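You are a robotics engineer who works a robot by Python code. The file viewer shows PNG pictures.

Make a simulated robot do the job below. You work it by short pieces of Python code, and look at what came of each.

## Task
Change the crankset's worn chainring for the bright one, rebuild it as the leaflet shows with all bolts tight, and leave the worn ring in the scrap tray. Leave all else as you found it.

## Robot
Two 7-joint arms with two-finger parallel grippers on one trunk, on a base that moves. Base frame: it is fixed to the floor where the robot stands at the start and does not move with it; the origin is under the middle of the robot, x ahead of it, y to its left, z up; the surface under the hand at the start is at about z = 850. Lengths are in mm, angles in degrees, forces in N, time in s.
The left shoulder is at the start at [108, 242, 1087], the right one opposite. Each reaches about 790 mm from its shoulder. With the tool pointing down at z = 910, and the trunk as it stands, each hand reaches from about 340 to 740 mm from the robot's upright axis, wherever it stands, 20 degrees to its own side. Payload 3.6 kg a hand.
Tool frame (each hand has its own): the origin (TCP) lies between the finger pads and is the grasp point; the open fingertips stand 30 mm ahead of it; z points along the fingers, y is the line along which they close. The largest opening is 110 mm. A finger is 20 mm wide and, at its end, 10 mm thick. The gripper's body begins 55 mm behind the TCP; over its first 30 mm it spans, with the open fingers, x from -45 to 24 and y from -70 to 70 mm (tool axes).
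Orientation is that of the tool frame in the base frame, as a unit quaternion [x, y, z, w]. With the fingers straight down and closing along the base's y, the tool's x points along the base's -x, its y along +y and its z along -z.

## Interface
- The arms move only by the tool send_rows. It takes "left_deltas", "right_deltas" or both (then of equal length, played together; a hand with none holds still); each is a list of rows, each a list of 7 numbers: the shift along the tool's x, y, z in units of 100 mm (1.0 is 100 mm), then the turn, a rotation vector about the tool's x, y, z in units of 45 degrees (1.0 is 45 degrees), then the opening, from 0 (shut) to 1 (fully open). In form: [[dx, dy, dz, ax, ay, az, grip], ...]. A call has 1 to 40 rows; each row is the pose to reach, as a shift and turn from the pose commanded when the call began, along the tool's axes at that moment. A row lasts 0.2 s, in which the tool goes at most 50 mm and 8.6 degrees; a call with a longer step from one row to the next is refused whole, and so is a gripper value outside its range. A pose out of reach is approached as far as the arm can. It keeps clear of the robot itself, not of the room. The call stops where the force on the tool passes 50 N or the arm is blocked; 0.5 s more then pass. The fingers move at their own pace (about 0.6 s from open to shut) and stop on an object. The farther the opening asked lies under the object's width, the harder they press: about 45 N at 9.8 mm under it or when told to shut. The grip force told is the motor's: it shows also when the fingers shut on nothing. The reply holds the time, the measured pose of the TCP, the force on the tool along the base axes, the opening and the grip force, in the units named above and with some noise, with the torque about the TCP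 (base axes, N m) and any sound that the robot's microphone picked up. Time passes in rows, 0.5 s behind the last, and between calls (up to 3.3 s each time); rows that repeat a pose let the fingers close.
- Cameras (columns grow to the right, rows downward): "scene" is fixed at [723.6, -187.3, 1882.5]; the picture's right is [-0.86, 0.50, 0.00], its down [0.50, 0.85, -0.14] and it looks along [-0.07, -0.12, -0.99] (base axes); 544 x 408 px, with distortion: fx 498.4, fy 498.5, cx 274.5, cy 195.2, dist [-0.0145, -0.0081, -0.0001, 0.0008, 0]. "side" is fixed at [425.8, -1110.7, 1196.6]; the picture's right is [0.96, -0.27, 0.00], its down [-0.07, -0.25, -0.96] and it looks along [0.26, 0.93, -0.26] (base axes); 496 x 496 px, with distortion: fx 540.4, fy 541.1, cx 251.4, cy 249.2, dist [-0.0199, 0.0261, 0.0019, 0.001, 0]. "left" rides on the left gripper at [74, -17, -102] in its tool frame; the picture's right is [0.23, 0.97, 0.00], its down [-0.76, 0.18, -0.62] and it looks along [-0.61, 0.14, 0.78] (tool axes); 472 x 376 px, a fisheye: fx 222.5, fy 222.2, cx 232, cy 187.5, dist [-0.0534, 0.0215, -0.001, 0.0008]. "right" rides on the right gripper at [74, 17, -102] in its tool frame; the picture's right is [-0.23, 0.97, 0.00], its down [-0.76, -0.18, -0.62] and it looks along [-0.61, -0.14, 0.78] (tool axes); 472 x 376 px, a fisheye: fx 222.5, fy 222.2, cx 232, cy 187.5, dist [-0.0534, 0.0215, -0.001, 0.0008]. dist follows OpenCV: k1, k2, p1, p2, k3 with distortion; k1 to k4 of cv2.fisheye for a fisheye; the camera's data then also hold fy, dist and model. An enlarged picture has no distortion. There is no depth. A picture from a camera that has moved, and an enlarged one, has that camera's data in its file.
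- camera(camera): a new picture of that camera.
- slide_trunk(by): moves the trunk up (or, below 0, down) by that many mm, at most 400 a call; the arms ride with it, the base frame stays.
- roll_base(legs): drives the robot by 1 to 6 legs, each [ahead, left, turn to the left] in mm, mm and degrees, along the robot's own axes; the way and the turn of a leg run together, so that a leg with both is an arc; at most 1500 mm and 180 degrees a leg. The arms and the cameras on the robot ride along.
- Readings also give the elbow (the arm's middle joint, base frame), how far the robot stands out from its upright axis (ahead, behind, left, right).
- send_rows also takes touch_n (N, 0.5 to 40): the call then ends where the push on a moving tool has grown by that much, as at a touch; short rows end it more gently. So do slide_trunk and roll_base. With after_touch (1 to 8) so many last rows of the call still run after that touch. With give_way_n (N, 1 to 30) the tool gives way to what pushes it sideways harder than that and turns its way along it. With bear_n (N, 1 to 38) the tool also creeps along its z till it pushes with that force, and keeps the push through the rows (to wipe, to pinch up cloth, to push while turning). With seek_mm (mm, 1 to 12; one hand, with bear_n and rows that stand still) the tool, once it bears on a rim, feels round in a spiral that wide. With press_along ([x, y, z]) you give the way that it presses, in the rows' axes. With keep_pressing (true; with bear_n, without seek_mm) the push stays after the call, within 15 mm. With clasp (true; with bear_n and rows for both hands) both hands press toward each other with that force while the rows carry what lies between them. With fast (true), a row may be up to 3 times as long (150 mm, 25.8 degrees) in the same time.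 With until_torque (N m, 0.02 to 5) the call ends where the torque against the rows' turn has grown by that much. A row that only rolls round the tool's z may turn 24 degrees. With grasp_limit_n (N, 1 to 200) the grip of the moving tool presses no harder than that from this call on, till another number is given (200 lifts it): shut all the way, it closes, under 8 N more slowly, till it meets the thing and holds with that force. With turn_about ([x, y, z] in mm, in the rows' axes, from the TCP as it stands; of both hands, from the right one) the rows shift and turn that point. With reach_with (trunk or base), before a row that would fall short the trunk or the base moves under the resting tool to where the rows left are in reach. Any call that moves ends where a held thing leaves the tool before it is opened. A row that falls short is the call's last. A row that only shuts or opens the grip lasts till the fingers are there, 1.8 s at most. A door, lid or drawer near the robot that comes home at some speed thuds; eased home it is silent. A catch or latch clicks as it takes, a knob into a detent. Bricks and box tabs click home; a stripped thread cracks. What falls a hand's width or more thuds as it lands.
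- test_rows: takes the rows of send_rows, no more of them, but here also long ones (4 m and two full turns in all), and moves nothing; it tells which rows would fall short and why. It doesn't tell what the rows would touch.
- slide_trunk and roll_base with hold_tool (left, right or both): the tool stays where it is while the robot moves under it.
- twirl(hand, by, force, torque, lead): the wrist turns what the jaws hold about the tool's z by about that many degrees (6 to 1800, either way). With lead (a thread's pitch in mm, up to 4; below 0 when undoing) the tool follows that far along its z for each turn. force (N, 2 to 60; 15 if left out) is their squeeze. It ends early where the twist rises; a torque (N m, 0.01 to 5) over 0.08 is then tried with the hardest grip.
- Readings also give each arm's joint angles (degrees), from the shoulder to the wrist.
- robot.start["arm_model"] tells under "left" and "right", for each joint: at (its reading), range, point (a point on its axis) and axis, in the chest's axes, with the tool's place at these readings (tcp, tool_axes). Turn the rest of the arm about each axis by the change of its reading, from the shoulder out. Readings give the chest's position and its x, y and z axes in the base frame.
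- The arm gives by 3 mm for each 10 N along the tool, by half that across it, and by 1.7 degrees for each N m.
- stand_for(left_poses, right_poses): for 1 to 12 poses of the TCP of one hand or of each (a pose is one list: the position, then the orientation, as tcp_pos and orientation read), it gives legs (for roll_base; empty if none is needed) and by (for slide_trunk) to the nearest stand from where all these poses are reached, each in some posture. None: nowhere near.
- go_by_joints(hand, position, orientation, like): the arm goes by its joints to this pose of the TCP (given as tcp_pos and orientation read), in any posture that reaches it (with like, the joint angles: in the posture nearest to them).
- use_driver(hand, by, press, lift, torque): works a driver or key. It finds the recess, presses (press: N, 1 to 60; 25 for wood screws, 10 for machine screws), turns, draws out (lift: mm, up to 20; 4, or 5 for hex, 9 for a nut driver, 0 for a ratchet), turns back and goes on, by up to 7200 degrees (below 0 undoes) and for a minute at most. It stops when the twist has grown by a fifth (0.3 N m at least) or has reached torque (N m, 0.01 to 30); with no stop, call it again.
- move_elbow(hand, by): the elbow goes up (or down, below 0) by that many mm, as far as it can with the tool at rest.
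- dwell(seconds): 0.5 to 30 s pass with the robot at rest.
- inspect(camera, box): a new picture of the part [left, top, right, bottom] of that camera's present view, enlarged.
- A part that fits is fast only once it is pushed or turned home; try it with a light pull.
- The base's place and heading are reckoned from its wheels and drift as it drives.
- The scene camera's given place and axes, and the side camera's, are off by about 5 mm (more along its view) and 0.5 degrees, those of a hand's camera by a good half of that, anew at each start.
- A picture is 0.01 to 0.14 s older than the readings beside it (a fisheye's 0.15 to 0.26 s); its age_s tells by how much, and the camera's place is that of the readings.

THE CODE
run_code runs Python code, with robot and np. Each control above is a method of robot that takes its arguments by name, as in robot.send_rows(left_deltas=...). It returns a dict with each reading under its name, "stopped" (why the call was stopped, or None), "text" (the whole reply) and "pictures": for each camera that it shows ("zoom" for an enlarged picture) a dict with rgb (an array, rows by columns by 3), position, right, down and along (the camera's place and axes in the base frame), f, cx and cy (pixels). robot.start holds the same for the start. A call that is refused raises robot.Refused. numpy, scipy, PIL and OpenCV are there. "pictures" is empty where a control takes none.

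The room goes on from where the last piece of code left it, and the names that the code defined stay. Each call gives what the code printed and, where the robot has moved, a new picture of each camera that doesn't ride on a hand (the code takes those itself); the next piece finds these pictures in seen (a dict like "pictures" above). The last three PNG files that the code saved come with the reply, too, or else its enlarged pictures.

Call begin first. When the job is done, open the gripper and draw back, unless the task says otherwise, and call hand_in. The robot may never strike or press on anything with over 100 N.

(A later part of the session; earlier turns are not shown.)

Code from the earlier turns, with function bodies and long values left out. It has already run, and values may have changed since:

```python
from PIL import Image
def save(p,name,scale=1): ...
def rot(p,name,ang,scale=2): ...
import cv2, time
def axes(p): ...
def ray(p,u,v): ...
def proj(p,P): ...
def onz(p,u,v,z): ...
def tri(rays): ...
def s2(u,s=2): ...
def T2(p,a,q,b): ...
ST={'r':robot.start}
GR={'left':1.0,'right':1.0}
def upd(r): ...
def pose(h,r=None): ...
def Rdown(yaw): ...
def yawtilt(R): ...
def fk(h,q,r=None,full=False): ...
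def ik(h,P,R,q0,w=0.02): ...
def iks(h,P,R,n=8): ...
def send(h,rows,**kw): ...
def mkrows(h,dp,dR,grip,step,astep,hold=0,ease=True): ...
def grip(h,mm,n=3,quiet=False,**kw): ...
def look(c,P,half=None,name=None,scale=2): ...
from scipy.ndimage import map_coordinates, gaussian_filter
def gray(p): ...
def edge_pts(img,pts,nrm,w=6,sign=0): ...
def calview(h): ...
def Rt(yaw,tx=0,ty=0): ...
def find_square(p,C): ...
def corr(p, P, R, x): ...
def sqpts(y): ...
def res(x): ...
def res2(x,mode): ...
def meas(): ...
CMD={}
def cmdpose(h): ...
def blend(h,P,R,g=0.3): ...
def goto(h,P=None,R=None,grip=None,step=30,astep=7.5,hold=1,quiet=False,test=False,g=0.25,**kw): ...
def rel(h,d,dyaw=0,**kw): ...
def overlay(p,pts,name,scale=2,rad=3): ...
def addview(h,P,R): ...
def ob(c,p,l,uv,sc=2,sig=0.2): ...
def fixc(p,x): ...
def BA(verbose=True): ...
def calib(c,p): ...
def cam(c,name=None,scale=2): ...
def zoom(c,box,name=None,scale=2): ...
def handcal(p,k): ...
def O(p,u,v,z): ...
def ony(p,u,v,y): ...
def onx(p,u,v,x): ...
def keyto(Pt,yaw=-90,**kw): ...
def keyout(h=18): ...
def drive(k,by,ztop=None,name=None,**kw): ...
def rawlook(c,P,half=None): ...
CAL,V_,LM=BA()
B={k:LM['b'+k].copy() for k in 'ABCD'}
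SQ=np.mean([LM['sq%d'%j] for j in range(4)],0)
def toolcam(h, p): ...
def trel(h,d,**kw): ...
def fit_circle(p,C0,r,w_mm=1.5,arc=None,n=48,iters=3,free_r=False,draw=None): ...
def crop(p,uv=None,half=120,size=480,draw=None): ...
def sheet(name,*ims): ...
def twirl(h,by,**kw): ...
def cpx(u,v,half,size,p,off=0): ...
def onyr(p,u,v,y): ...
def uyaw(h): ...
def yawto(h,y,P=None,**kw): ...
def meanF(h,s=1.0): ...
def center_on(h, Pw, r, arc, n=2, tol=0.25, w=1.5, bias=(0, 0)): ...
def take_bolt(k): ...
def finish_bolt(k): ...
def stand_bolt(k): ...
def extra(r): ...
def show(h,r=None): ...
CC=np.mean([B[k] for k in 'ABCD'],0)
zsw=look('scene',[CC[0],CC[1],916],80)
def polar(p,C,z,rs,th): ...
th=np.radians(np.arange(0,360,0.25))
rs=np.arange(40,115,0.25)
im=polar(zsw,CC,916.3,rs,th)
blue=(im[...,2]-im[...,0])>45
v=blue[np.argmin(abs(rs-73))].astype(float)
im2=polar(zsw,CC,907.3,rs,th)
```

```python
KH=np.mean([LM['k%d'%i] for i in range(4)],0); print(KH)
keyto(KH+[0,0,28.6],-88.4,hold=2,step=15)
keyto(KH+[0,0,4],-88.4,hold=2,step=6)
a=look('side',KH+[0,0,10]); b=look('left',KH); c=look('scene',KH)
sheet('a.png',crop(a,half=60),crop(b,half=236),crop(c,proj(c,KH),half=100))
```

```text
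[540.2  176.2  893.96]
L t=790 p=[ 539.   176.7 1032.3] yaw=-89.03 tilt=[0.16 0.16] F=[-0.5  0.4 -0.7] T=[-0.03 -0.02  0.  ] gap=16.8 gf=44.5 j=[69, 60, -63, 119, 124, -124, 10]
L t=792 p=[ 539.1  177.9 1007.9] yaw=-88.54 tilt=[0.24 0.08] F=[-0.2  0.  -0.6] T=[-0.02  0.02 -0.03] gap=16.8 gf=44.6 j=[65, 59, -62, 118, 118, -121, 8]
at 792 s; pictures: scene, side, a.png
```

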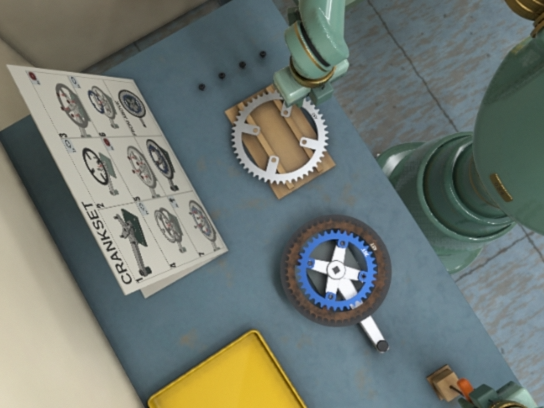

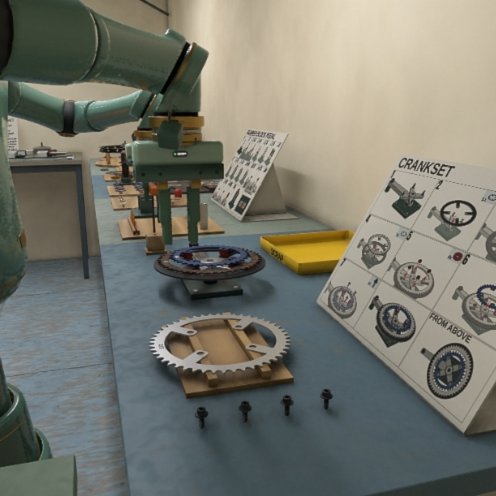

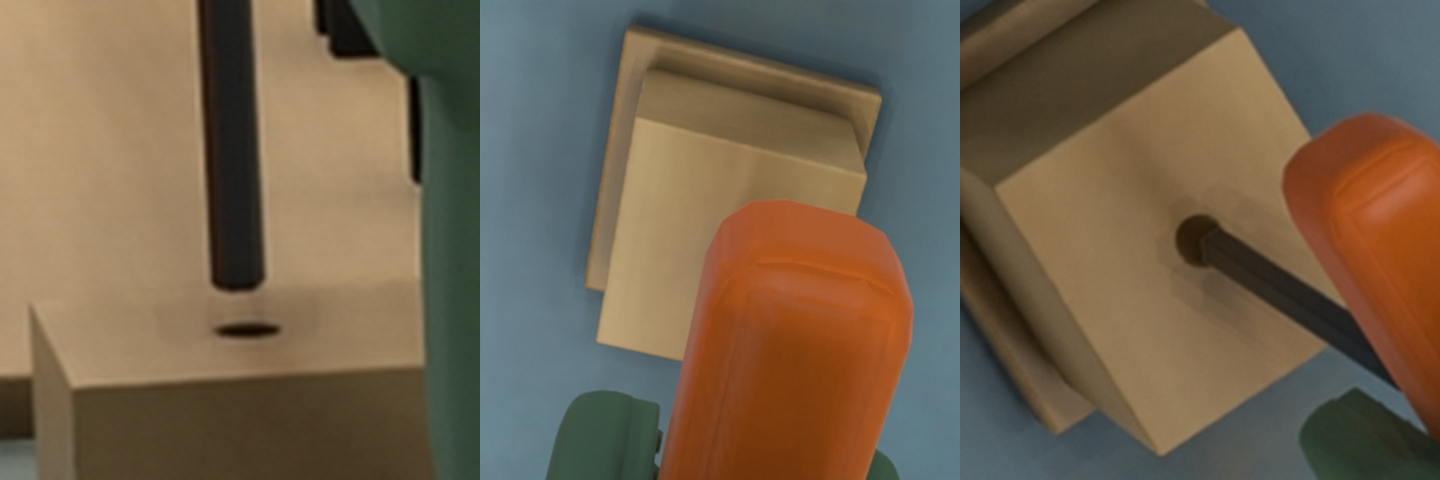

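```python
def uncrop(p,u,v,uv=None,half=120,size=480):
    H,W=p['rgb'].shape[:2]; uv=np.array([W/2,H/2]) if uv is None else np.array(uv); x0,y0=int(uv[0]-half),int(uv[1]-half); k=size/(2*half)
    return ((u%size+.5)/k-.5+x0,(v+.5)/k-.5+y0)
tip=tri([ray(a,*uncrop(a,238,287,half=60)),ray(c,*uncrop(c,1219,249,proj(c,KH),100))]); hole=tri([ray(a,*uncrop(a,246.5,329.5,half=60)),ray(c,*uncrop(c,1199,240,proj(c,KH),100))])
print(tip,hole); d=hole[0]-tip[0]; print(d)
rel('left',[d[0],d[1],1.5],quiet=True); rel('left',[0,0,-3],step=1,quiet=True,hold=2)
a=look('side',KH+[0,0,10]); c=look('scene',KH)
r=rel('left',[0,0,-10],step=0.7,touch_n=3)
a2=look('side',KH+[0,0,10])
sheet('a.png',crop(a,half=60),crop(c,proj(c,KH),half=100),crop(a2,half=60))
```

```text
(array([539.44, 176.37, 899.05]), [np.float64(0.32405243644722753), np.float64(0.32405243644743575)]) (array([540.18, 175.73, 894.68]), [np.float64(0.47308158601851663), np.float64(0.47308158601830125)])
[ 0.74 -0.64 -4.36]
L t=796 p=[ 540.9  176.8 1003.8] yaw=-88.54 tilt=[0.24 0.08] F=[ 0.7 -1.  -0.5] T=[-0.02 -0.02  0.  ] gap=16.8 gf=45.0 j=[65, 59, -63, 118, 118, -121, 7] STOP=stopped in row 6 (left hand): the force on the tool changed by as much as was asked
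at 796 s; pictures: scene, side, a.png
```

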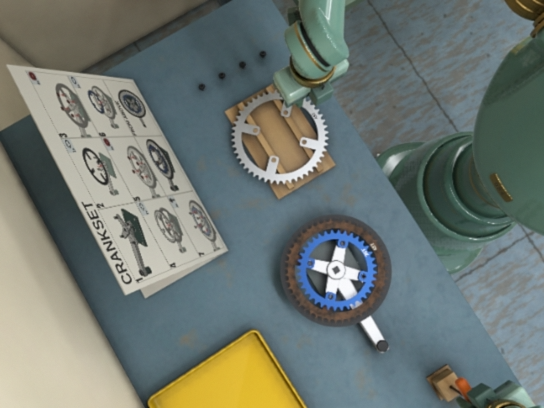

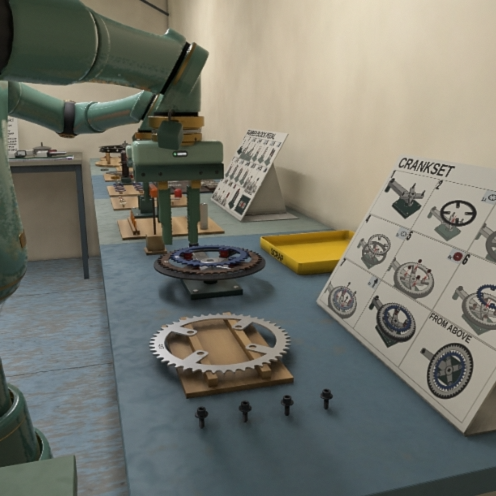

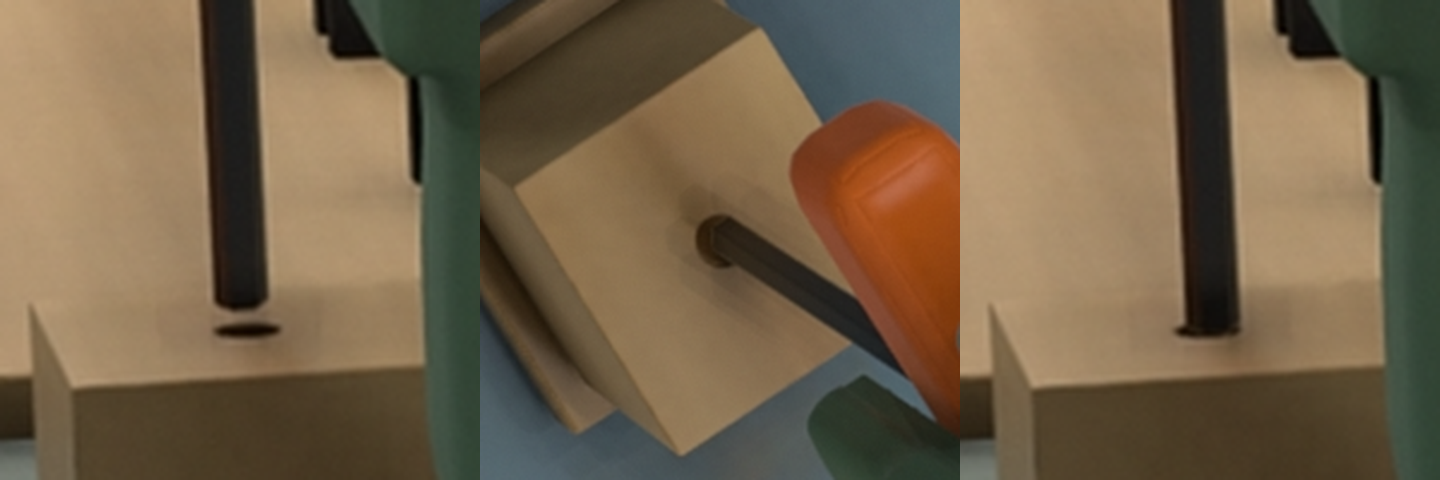

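```python
def seek(h,bear,mm,n=10,**kw):
    r=send(h,[[0]*6+[GR[h]]]*n,bear_n=bear,seek_mm=mm,**kw); CMD[h]=pose(h); show(h); return r
seek('left',4,2)
a=look('side',KH+[0,0,10]); c=look('scene',KH)
sheet('a.png',crop(a,half=60),crop(c,proj(c,KH),half=100))
```

```text
>> the left tool went since the first touch: [0.1, 0.5, 1.6]
L t=819 p=[541.  177.5 969. ] yaw=-87.41 tilt=[ 0.24 -0.08] F=[ 0.   2.7 -0.4] T=[ 0.18 -0.02  0.03] gap=16.8 gf=44.9 j=[60, 58, -63, 116, 110, -115, 4]
at 819 s; pictures: scene, side, a.png
```

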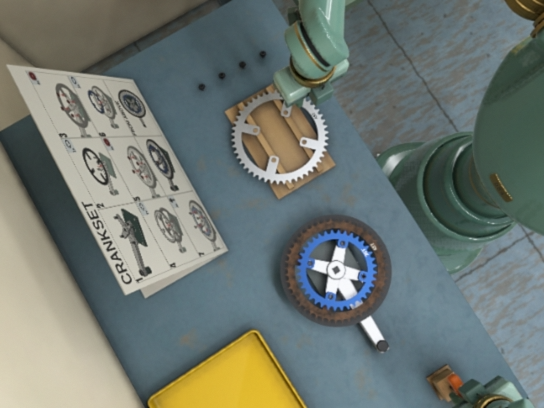

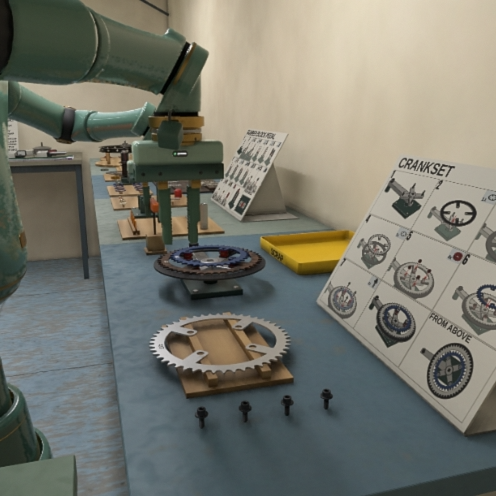

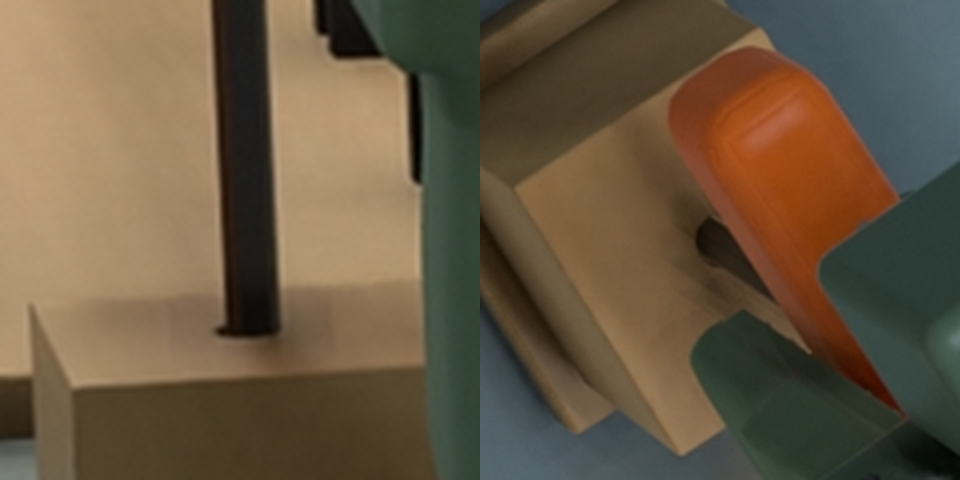

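```python
rel('left',[0,0,-1],quiet=True)
grip('left',45,4); rel('left',[0,0,70],quiet=True)
goto('right',[500,-450,1060],90,quiet=True)
def band(C,r,ang): return np.array([C[0]+r*np.cos(np.radians(ang)),C[1]+r*np.sin(np.radians(ang))])
gb=band(CC,67.2,181.25); print(gb)
goto('left',[*gb,1030],-88.75,grip=30/110,quiet=True)
goto('left',[*gb,965],-88.75,step=12,quiet=True,hold=2)
goto('left',[*gb,952],-88.75,step=6,hold=2)
a=look('side',[*gb,916]); b=look('left',[*gb,916],None); bw=look('left',[600,-123,916],110); kk=look('side',KH+[0,0,40])
sheet('a.png',crop(a,half=120),crop(b,half=236),crop(bw,half=236))
bt=toolcam('left',b); P,R=cmdpose('left'); print(P)
```

```text
L t=821 p=[540.3 177.5 967.2] yaw=-88.38 tilt=[ 0.33 -0.64] F=[-0.2  0.6 -0.7] T=[0.01 0.03 0.  ] gap=45.0 gf=0.1 j=[60, 58, -63, 116, 110, -114, 2]
[ 549.87 -124.23]
L t=830 p=[ 550.  -124.   952.5] yaw=-89.03 tilt=[-0.08 -0.08] F=[-0.1  0.3 -0.4] T=[ 0.   -0.01  0.  ] gap=30.1 gf=0.0 j=[72, 8, -80, 91, 106, -118, 31]
[ 549.9  -124.18  952.12]
at 830 s; pictures: scene, side, a.png
```

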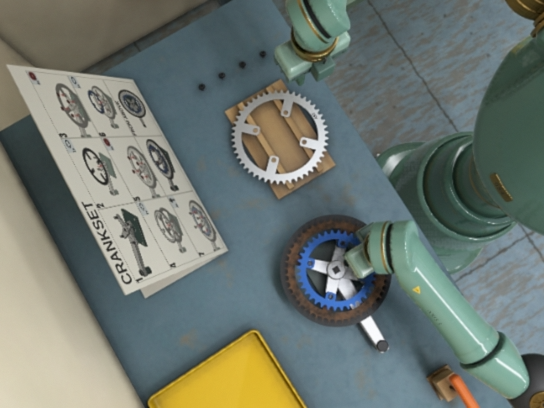

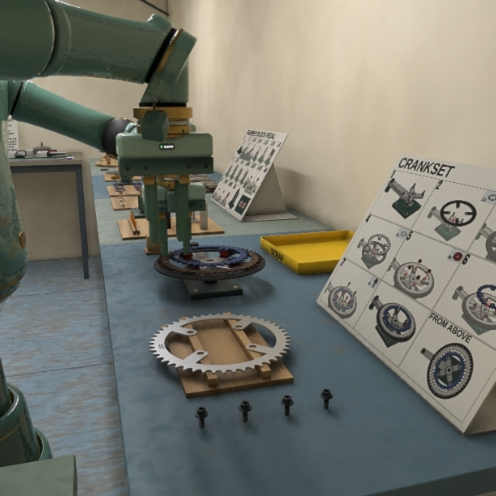

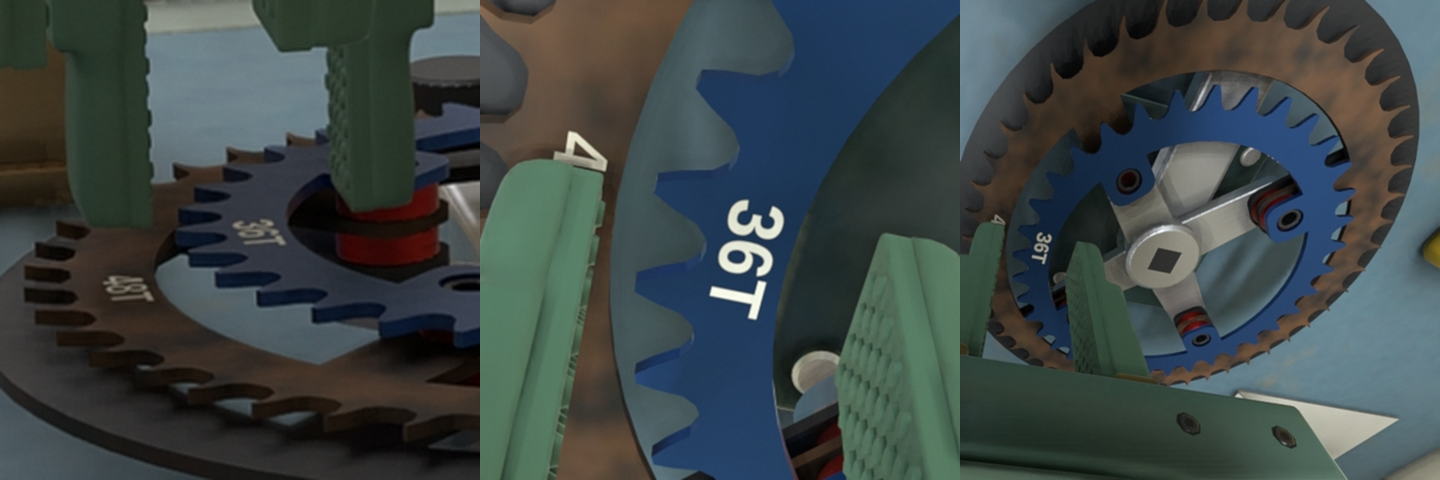

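```python
zt=P[2]-916.3
print('tips',[onz(bt,*uncrop(bt,u,v,half=236),zt) for u,v in [(656,191),(637,290)]],'inner',[onz(bt,*uncrop(bt,u,v,half=236),zt) for u,v in [(810,205),(783,300)]])
print('fingers',[onz(bt,*uncrop(bt,u,v,half=236),30) for u,v in [(603,172),(886,235)]])
goto('right',[500,-450,1200],90,quiet=True)
r=rel('left',[0,0,940.2-cmdpose('left')[0][2]],step=3,touch_n=4)
a=look('side',[*gb,916]); b=look('left',[*gb,916],None)
sheet('a.png',crop(a,half=120),crop(b,half=236))
```

```text
tips [array([ 6.22, -9.54, 35.83]), array([-7.1 , -9.34, 35.83])] inner [array([ 8.55,  8.14, 35.83]), array([-4.42,  8.23, 35.83])]
fingers [array([  9.96, -15.82,  30.  ]), array([ 9.69, 16.43, 30.  ])]
L t=833 p=[ 550.5 -123.6  940.1] yaw=-89.03 tilt=[ 0.   -0.16] F=[-0.2 -0.4  1.2] T=[ 0.02  0.   -0.01] gap=29.8 gf=0.0 j=[69, 8, -79, 91, 104, -119, 30]
at 833 s; pictures: scene, side, a.png
```

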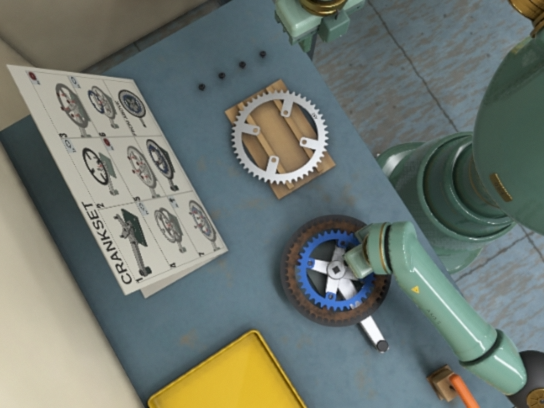

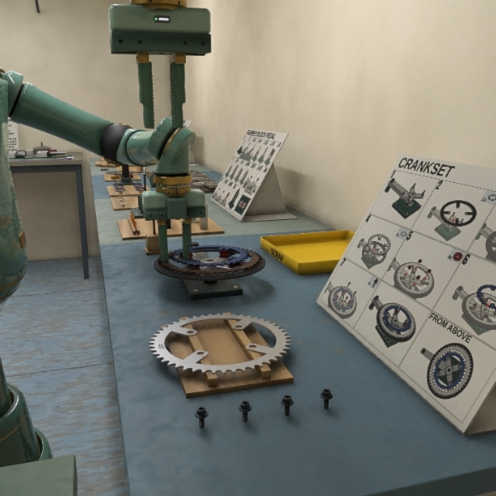

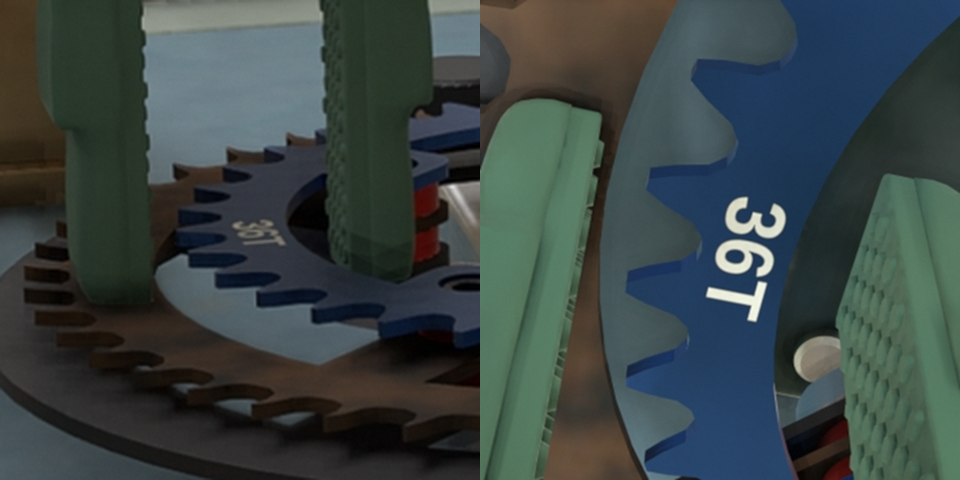

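```python
trel('left',[-0.3,-0.6,0],quiet=True)
grip('left',0,6,grasp_limit_n=10)
grip('left',0,4,grasp_limit_n=200)
print(meanF('left'))
BLUEHOME=cmdpose('left'); print(BLUEHOME[0],yawtilt(BLUEHOME[1]))
REFB=dict(wide=look('left',[610,-123,916],85),sq=look('left',SQ),side=look('side',[610,-123,916],60))
r=rel('left',[0,0,6],step=0.8); print(meanF('left'))
a=look('side',[610,-123,916],60,'b.png'); b=look('left',[610,-123,916],85)
sheet('a.png',crop(REFB['wide'],half=236,size=700),crop(b,half=236,size=700))
```

```text
L t=836 p=[ 550.2 -123.9  940.6] yaw=-88.87 tilt=[ 0.08 -0.24] F=[-1.1  0.1  1.1] T=[0.01 0.04 0.06] gap=17.6 gf=10.2 j=[69, 8, -80, 91, 104, -118, 30]
L t=837 p=[ 550.3 -123.8  940.6] yaw=-88.87 tilt=[ 0.   -0.16] F=[-1.6  0.6  0.7] T=[-0.01 -0.01 -0.02] gap=16.7 gf=44.8 j=[69, 8, -80, 91, 104, -118, 30]
[-1.51  0.76  1.03]
[ 549.31 -124.49  940.2 ] (np.float64(-88.81938011412535), array([-0.02, -0.02]))
L t=840 p=[ 549.5 -123.   947.6] yaw=-88.87 tilt=[ 0.   -0.16] F=[ 0.7  0.6 -0.1] T=[-0.02 -0.02 -0.01] gap=16.7 gf=44.5 j=[70, 8, -80, 91, 105, -119, 31]
[ 0.23  0.09 -0.31]
at 841 s; pictures: scene, side, b.png, a.png
```

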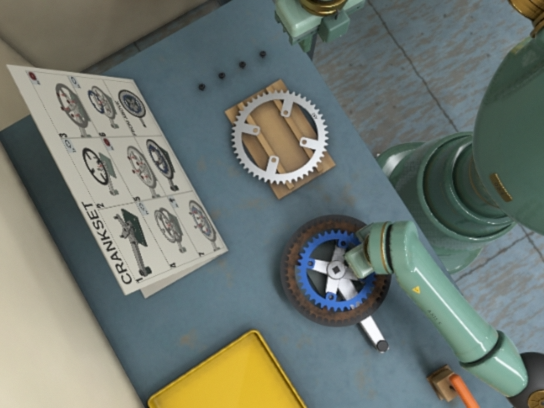

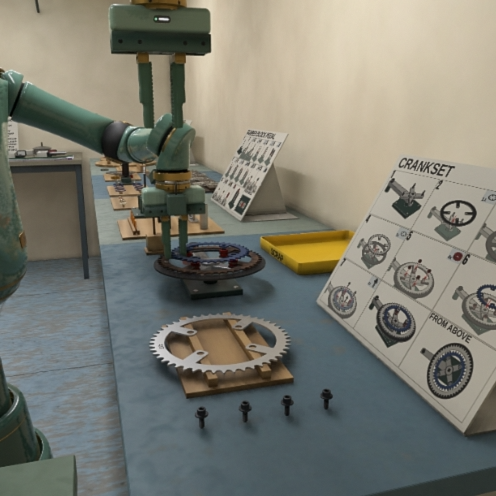

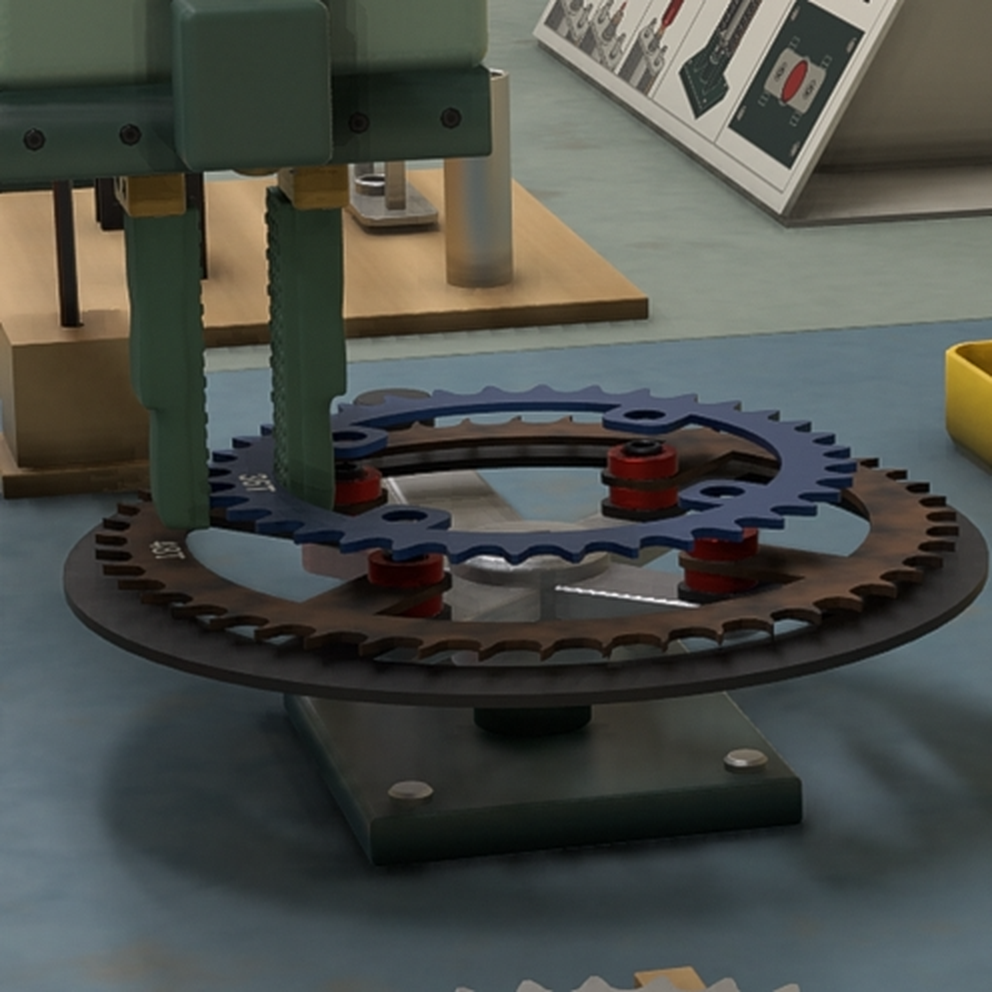

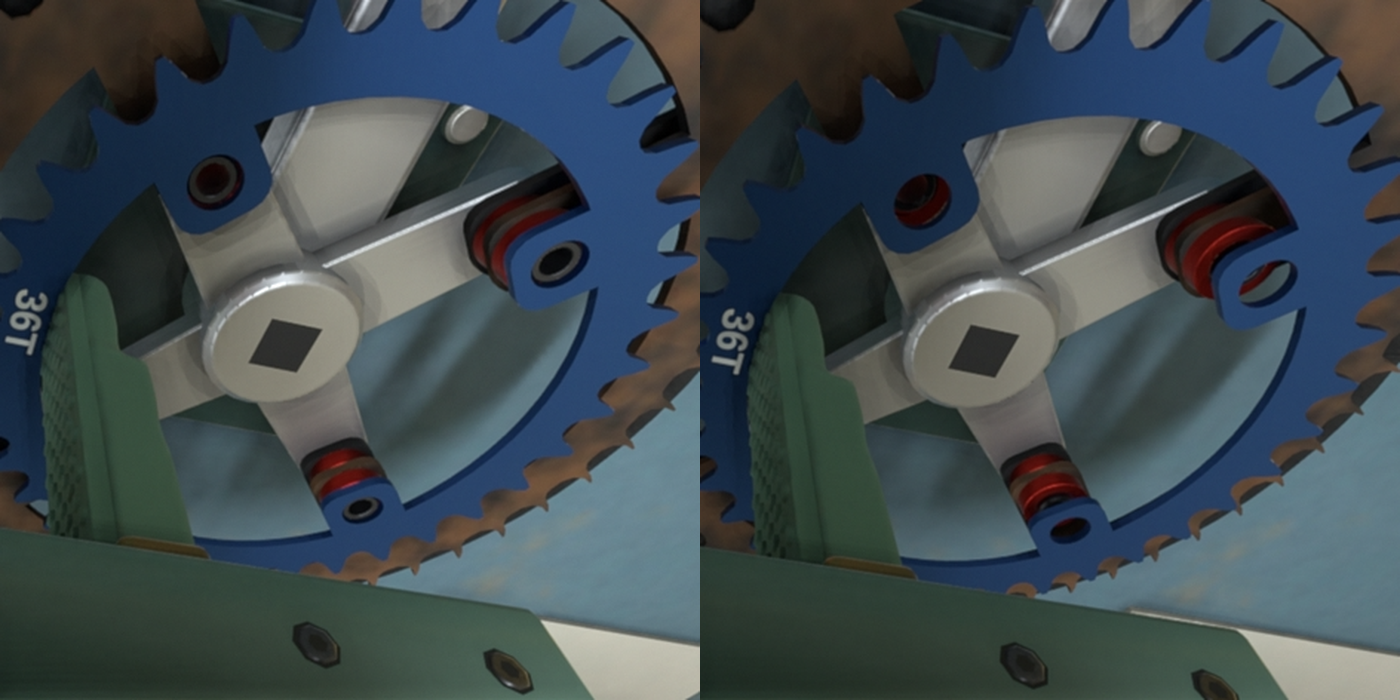

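```python
def holes_in_tool(h,guess,r,zoomhalf=None):
    out=[];ims=[]
    for g in guess:
        P,R=cmdpose(h); bt=toolcam(h,look(h,P+R.apply(g),zoomhalf)); dr=[]
        c,rr,e=fit_circle(bt,g,r,1.2,draw=dr,free_r=True); out.append(np.r_[c,rr,e]); ims.append(crop(bt,proj(bt,c),half=70,size=300,draw=dr))
    return np.array(out),ims
rel('left',[0,0,60],step=10,quiet=True)
goto('left',[520,0,1080],-88.75,step=20,quiet=True)
goto('left',[470,200,1130],-88.75,step=20)
BH_tool={k:BLUEHOME[1].inv().apply(np.r_[B[k][:2],916.3]-BLUEHOME[0]) for k in 'ABCD'}; print(BH_tool)
hb0,ims=holes_in_tool('left',[BH_tool[k] for k in 'BCD'],5.1); print(hb0)
sheet('b.png',*ims)
zsb=look('scene',[CC[0],CC[1],916],None,'a.png'); zdb=look('side',[CC[0],CC[1],910],None,'c.png')
```

```text
L t=849 p=[ 472.6  201.  1129.1] yaw=-88.87 tilt=[-0.08 -0.24] F=[ 0.2 -0.8 -1.3] T=[-0.01  0.04 -0.01] gap=16.7 gf=43.7 j=[89, 72, -67, 131, 147, -130, 18]
{'A': array([-36.55,  31.19,  23.9 ]), 'B': array([37.14, 30.9 , 23.88]), 'C': array([ 37.08, 104.46,  23.85]), 'D': array([-36.35, 104.55,  23.88])}
[[ 37.09  30.3   23.88   4.82   0.1 ]
 [ 36.97 104.87  23.85   5.29   0.02]
 [-36.79 104.83  23.88   5.25   0.02]]
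at 849 s; pictures: scene, side, b.png, a.png, c.png
```

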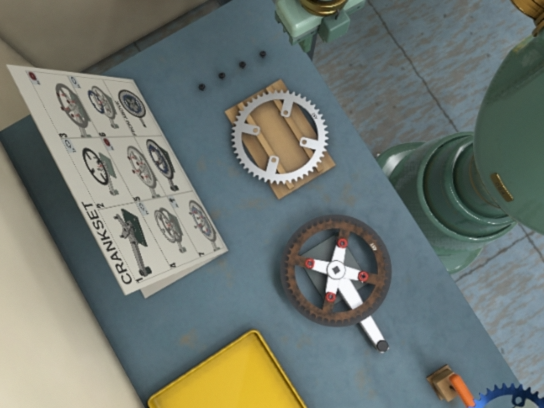

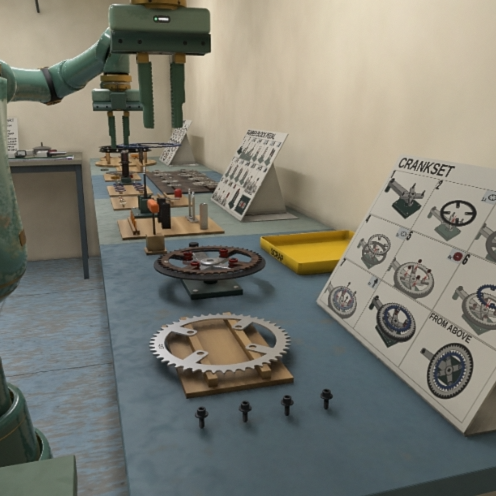

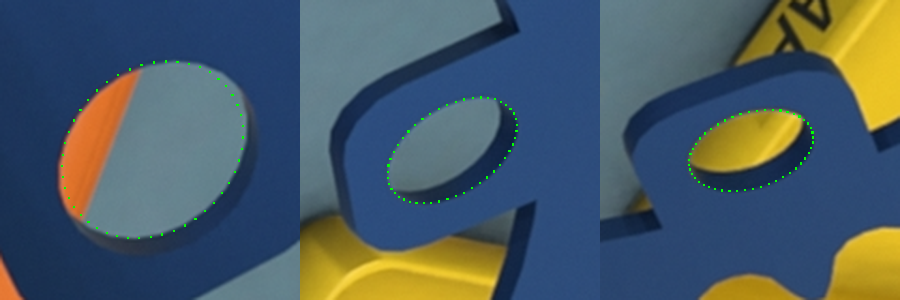

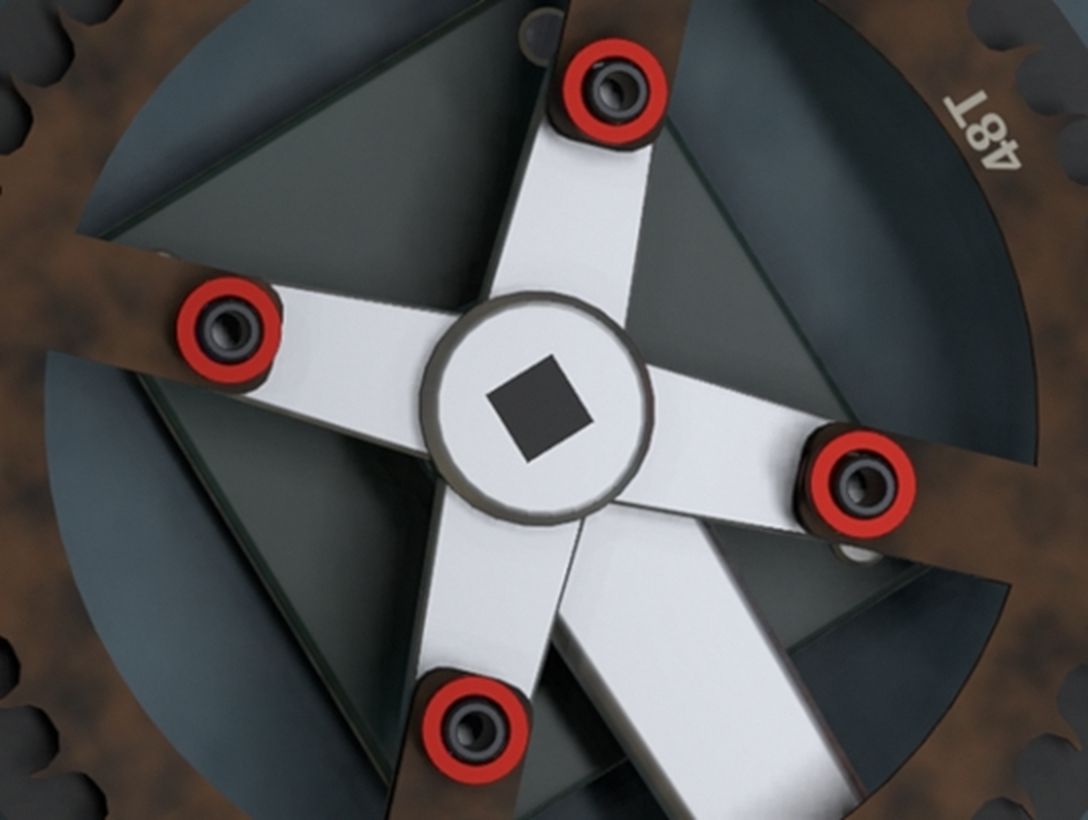

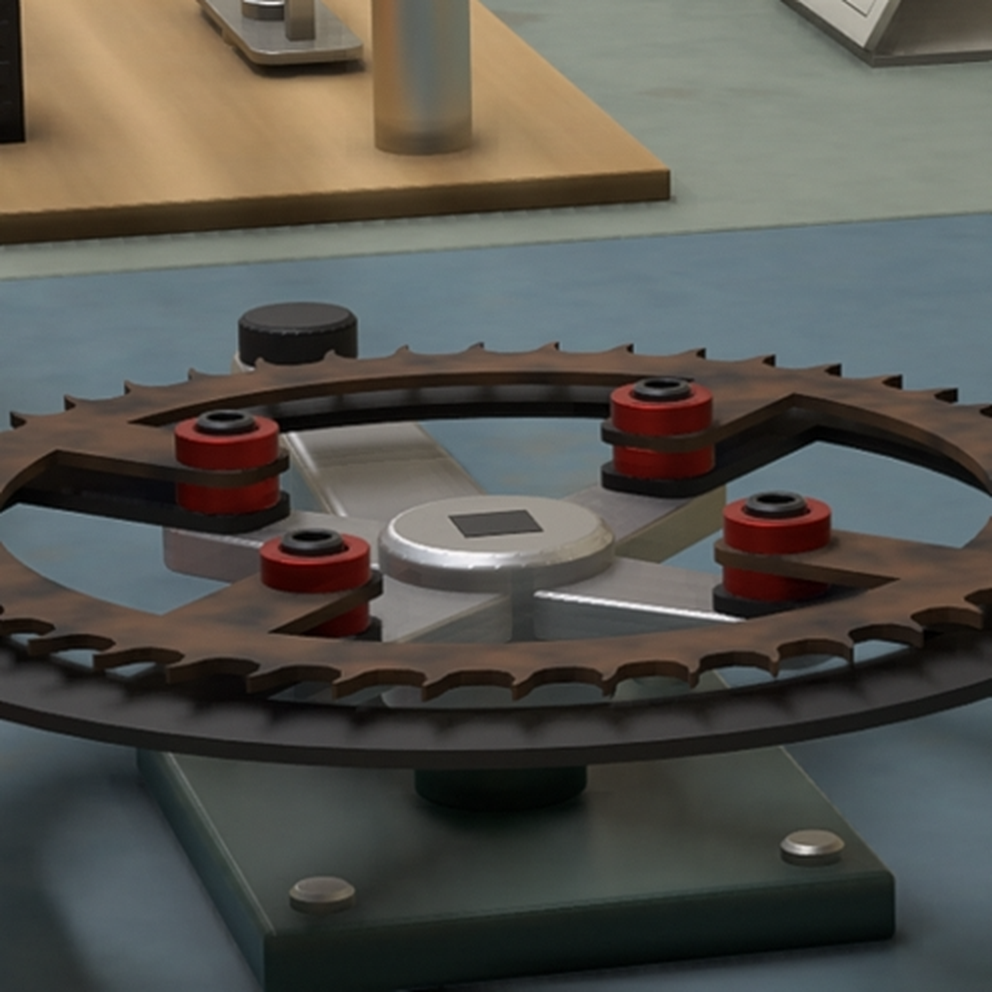

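```python
for n,uv,k in [('postB',(225,417),'B'),('spB topL',(176,429),'B'),('spB topR',(278,427),'B'),('spB botL',(177,461),'B'),('postD',(776,499),'D'),('spD topL',(724,511),'D'),('spD topR',(831,509),'D'),('spD botL',(725,544),'D'),('postA',(313,537),'A'),('postC',(661,385),'C')]: print(n,ony(zdb,*uv,B[k][1]))
for k in 'ABCD':
    print(k,fit_circle(zsb,[*B[k][:2],913.2],8.25,1.0,free_r=True),fit_circle(zsb,[*B[k][:2],913.2],5.3,0.6,free_r=True),fit_circle(zsb,[*B[k][:2],915.2],3.1,0.5,free_r=True))
goto('right',[B['A'][0],B['A'][1]-60,1030],90,grip=28/110,quiet=True)
goto('right',[B['A'][0],B['A'][1],965],90,quiet=True,step=15,hold=2)
goto('right',[B['A'][0],B['A'][1],949],90,step=5,hold=2)
im,d=center_on('right',np.array([*B['A'][:2],913.2]),8.25,[(100,260)],n=1,tol=0.4)
a=look('side',B['A']); sheet('a.png',im,crop(a,half=100))
```

```text
postB [579.36 -86.73 916.42]
spB topL [571.27 -86.73 914.98]
spB topR [588.03 -86.73 914.09]
spB botL [571.26 -86.73 909.56]
postD [ 654.62 -158.69  916.27]
spD topL [ 646.27 -158.69  914.96]
spD topR [ 663.46 -158.69  913.97]
spD botL [ 646.37 -158.69  909.6 ]
postA [ 581.32 -160.39  916.26]
postC [652.67 -85.27 916.25]
A (array([ 580.99, -160.71,  913.2 ]), np.float64(8.39452642764783), np.float64(0.014370035122020862)) (array([ 580.9 , -160.69,  913.2 ]), np.float64(5.618984331916043), np.float64(0.012681139639415443)) (array([ 581.31, -160.41,  915.2 ]), np.float64(3.827847583807577), np.float64(0.1016114418981765))
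B (array([579.06, -87.06, 913.2 ]), np.float64(8.375994456719301), np.float64(0.010867766985846515)) (array([579.03, -87.01, 913.2 ]), np.float64(5.618364646377615), np.float64(0.013691242946500098)) (array([579.07, -86.61, 915.2 ]), np.float64(3.204527844720509), np.float64(0.02285581359345291))
C (array([652.7 , -85.04, 913.2 ]), np.float64(8.4022962598755), np.float64(0.027382602849702113)) (array([652.72, -84.98, 913.2 ]), np.float64(5.619345686538879), np.float64(0.011256171433632663)) (array([652.79, -84.93, 915.2 ]), np.float64(3.184570367535646), np.float64(0.02677220778681686))
D (array([ 654.5 , -158.93,  913.2 ]), np.float64(8.404342787564229), np.float64(0.0266067585707311)) (array([ 654.5 , -158.91,  913.2 ]), np.float64(5.6161416778290025), np.float64(0.010933080648155777)) (array([ 654.32, -158.73,  915.2 ]), np.float64(3.181963318098966), np.float64(0.04371307230300433))
R t=856 p=[ 579.9 -162.6  949.2] yaw=90.00 tilt=[ 0.08 -0.08] F=[-0.7  0.7 -0.2] T=[-0.01  0.   -0.03] gap=28.5 gf=0.0 j=[86, 21, -98, 95, 109, -96, 15]
   offset [-1.24 -0.76] res 0.04
   offset [-1.12 -0.09] res 0.05
at 857 s; pictures: scene, side, a.png
```

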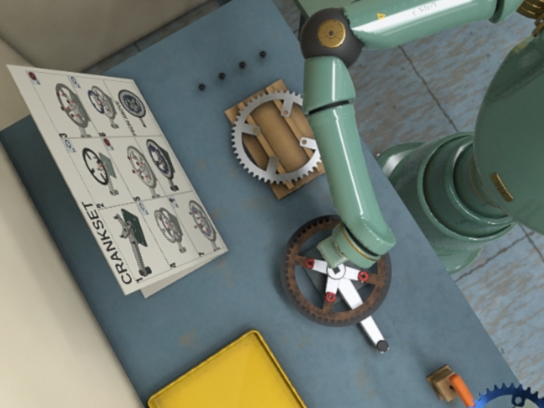

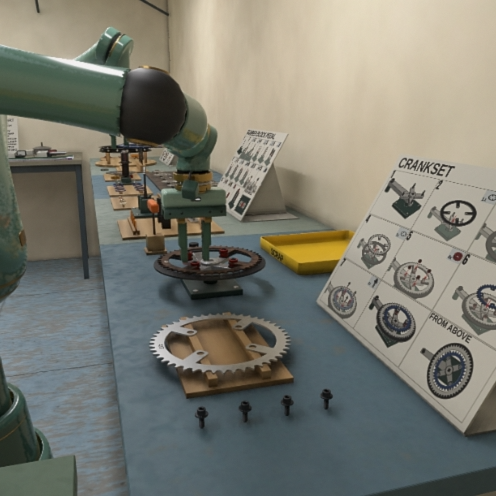

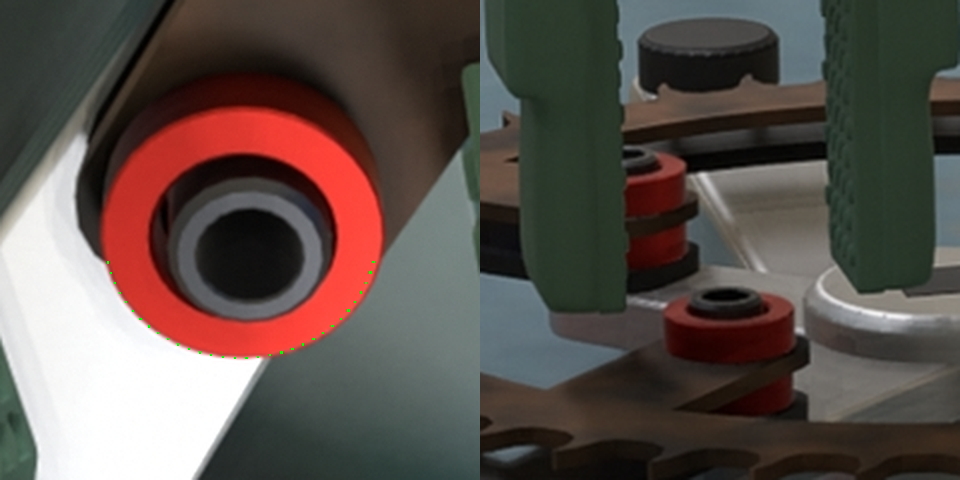

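```python
POST={k:np.r_[B[k][:2],916.3] for k in 'ABCD'}
PS={k:np.array([x,-272.]) for k,x in zip('ABCD',(490,540,590,640))}
def take_spacer(k,hover=True):
    if hover:
        goto('right',[*POST[k][:2],985],90,grip=28/110,quiet=True)
        goto('right',[*POST[k][:2],960],90,quiet=True,step=10,hold=2)
        goto('right',[*POST[k][:2],949],90,step=5,hold=2,quiet=True)
        im,d=center_on('right',np.array([*POST[k][:2],914.3]),8.4,[(100,260)],n=1,tol=0.6)
        if np.abs(d).max()>2: return im,False
    r=rel('right',[0,0,940.3-cmdpose('right')[0][2]],step=3,touch_n=3,quiet=True)
    if r['stopped']: rel('right',[0,0,0.8],quiet=True)
    grip('right',0,6,grasp_limit_n=12)
    a=look('side',POST[k])
    r=rel('right',[0,0,10],step=1.5,quiet=True); rel('right',[0,0,15],step=8)
    a2=look('side',POST[k]); ok=14<ST['r']['right_finger_gap']<18
    return np.hstack([crop(a,half=100),crop(a2,half=100)]),ok
def put_spacer(k):
    goto('right',[*PS[k],975],90,quiet=True)
    goto('right',[*PS[k],890],90,step=15,hold=1,quiet=True)
    r=rel('right',[0,0,-14],step=0.6,touch_n=2,hold=0)
    if not r['stopped']: return False
    grip('right',28,4,quiet=True); rel('right',[0,0,15],step=6,quiet=True); rel('right',[0,0,85],quiet=True); return True
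im,ok=take_spacer('A',False); sheet('a.png',im)
if ok: print(put_spacer('A'))
```

```text
R t=860 p=[ 580.  -159.6  940. ] yaw=90.00 tilt=[-0.08 -0.08] F=[-1.5 -0.7  0.9] T=[-0.06  0.02 -0.03] gap=16.3 gf=10.9 j=[85, 20, -98, 94, 108, -95, 14]
R t=863 p=[ 581.7 -159.7  965.3] yaw=90.00 tilt=[ 0.   -0.16] F=[ 0.4 -0.8 -0.4] T=[0.02 0.01 0.02] gap=16.3 gf=10.8 j=[88, 21, -97, 96, 112, -97, 16]
R t=872 p=[ 490.1 -272.2  879. ] yaw=90.00 tilt=[-0.08 -0.08] F=[-1.4 -0.8  1.1] T=[ 0.    0.01 -0.02] gap=16.3 gf=10.6 j=[76, 43, -103, 118, 90, -89, 16] STOP=stopped in row 22 (right hand): the force on the tool changed by as much as was asked
True
at 876 s; pictures: scene, side, a.png
```

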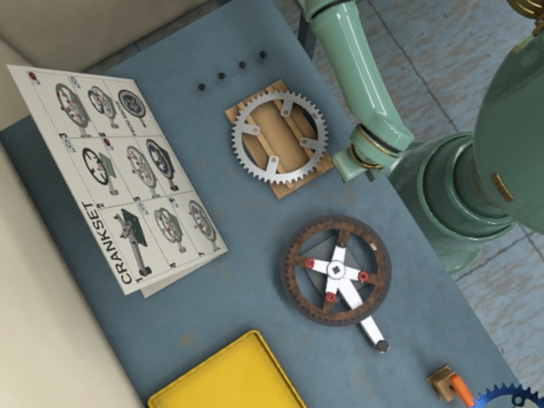

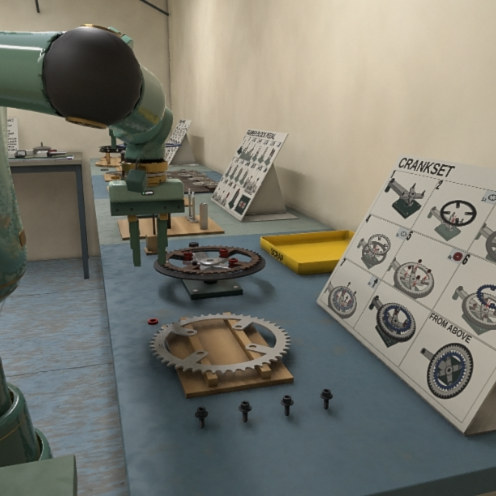

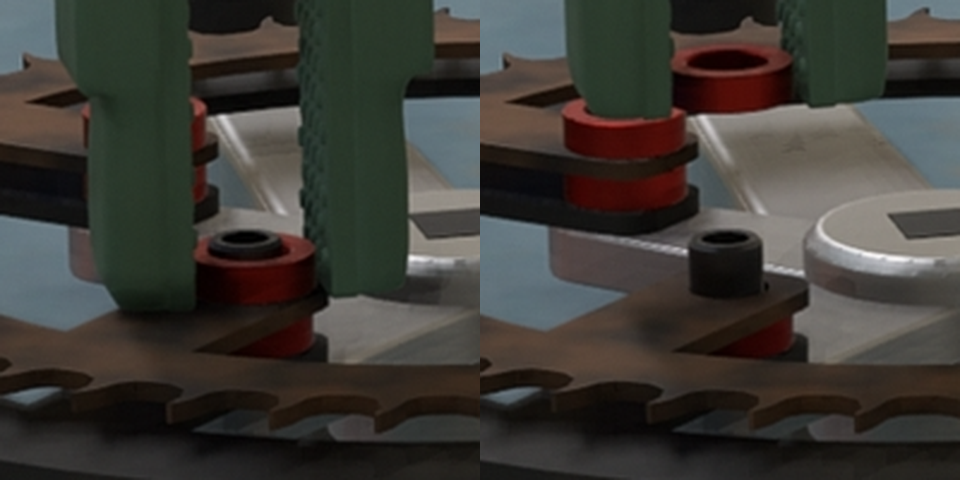

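```python
ims=[]
for k in 'BCD':
    im,ok=take_spacer(k); ims.append(im)
    if not ok: print('not ok',k); break
    if not put_spacer(k): print('no touch',k); break
Image.fromarray(np.vstack([cv2.resize(i,(640,320)) for i in ims])).save('a.png')
```

```text
offset [ 0.33 -0.9 ] res 0.02
   offset [-0.18  0.35] res 0.01
R t=886 p=[579.7 -85.8 941.7] yaw=90.00 tilt=[ 0.16 -0.32] F=[ 0.   0.  -0.3] T=[ 0.04  0.02 -0.01] gap=16.1 gf=7.9 j=[85, 8, -98, 84, 109, -95, 17]
R t=889 p=[579.2 -88.7 966. ] yaw=90.00 tilt=[ 0.32 -0.16] F=[-0.2 -0.1  0.6] T=[0.01 0.   0.03] gap=16.1 gf=8.4 j=[88, 8, -98, 86, 113, -97, 19]
R t=898 p=[ 540.5 -270.9  880.2] yaw=90.00 tilt=[ 0.16 -0.32] F=[ 0.2 -0.5  1.6] T=[-0.02  0.    0.02] gap=16.1 gf=8.2 j=[77, 40, -101, 108, 94, -88, 8] STOP=stopped in row 21 (right hand): the force on the tool changed by as much as was asked
   offset [-0.73 -0.25] res 0.01
   offset [-0.56 -0.29] res 0.02
R t=911 p=[652.7 -85.9 940.9] yaw=90.00 tilt=[0.16 0.16] F=[-0.9  1.9 -0.9] T=[ 0.01 -0.02 -0.03] gap=16.2 gf=11.2 j=[84, 1, -95, 62, 111, -96, 1]
R t=914 p=[651.5 -85.7 966.2] yaw=90.00 tilt=[0.16 0.16] F=[-0.2 -0.2  0. ] T=[-0.03 -0.02  0.01] gap=16.2 gf=11.2 j=[87, 2, -94, 64, 114, -98, 3]
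R t=923 p=[ 588.7 -273.2  880.1] yaw=90.00 tilt=[0.   0.16] F=[-0.8 -0.6  0.4] T=[-0.02 -0.01  0.  ] gap=16.2 gf=11.4 j=[77, 36, -98, 96, 98, -88, -1] STOP=stopped in row 20 (right hand): the force on the tool changed by as much as was asked
   offset [0.34 0.35] res 0.01
R t=935 p=[ 654.5 -159.7  941.2] yaw=89.92 tilt=[-0.08 -0.24] F=[ 0.  -0.5 -0.1] T=[ 0.01  0.01 -0.01] gap=16.1 gf=11.4 j=[85, 14, -95, 73, 111, -96, 0]
R t=938 p=[ 654.  -157.1  965.5] yaw=89.92 tilt=[-0.   -0.16] F=[0.8 0.3 0.5] T=[-0.03  0.05 -0.01] gap=16.1 gf=11.2 j=[87, 15, -94, 75, 114, -98, 1]
R t=946 p=[ 640.  -271.6  881.6] yaw=89.92 tilt=[ 0.08 -0.24] F=[-0.4 -0.5  1.4] T=[ 0.02  0.   -0.03] gap=16.1 gf=11.1 j=[78, 30, -95, 82, 102, -88, -10] STOP=stopped in row 21 (right hand): the force on the tool changed by as much as was asked
at 951 s; pictures: scene, side, a.png
```

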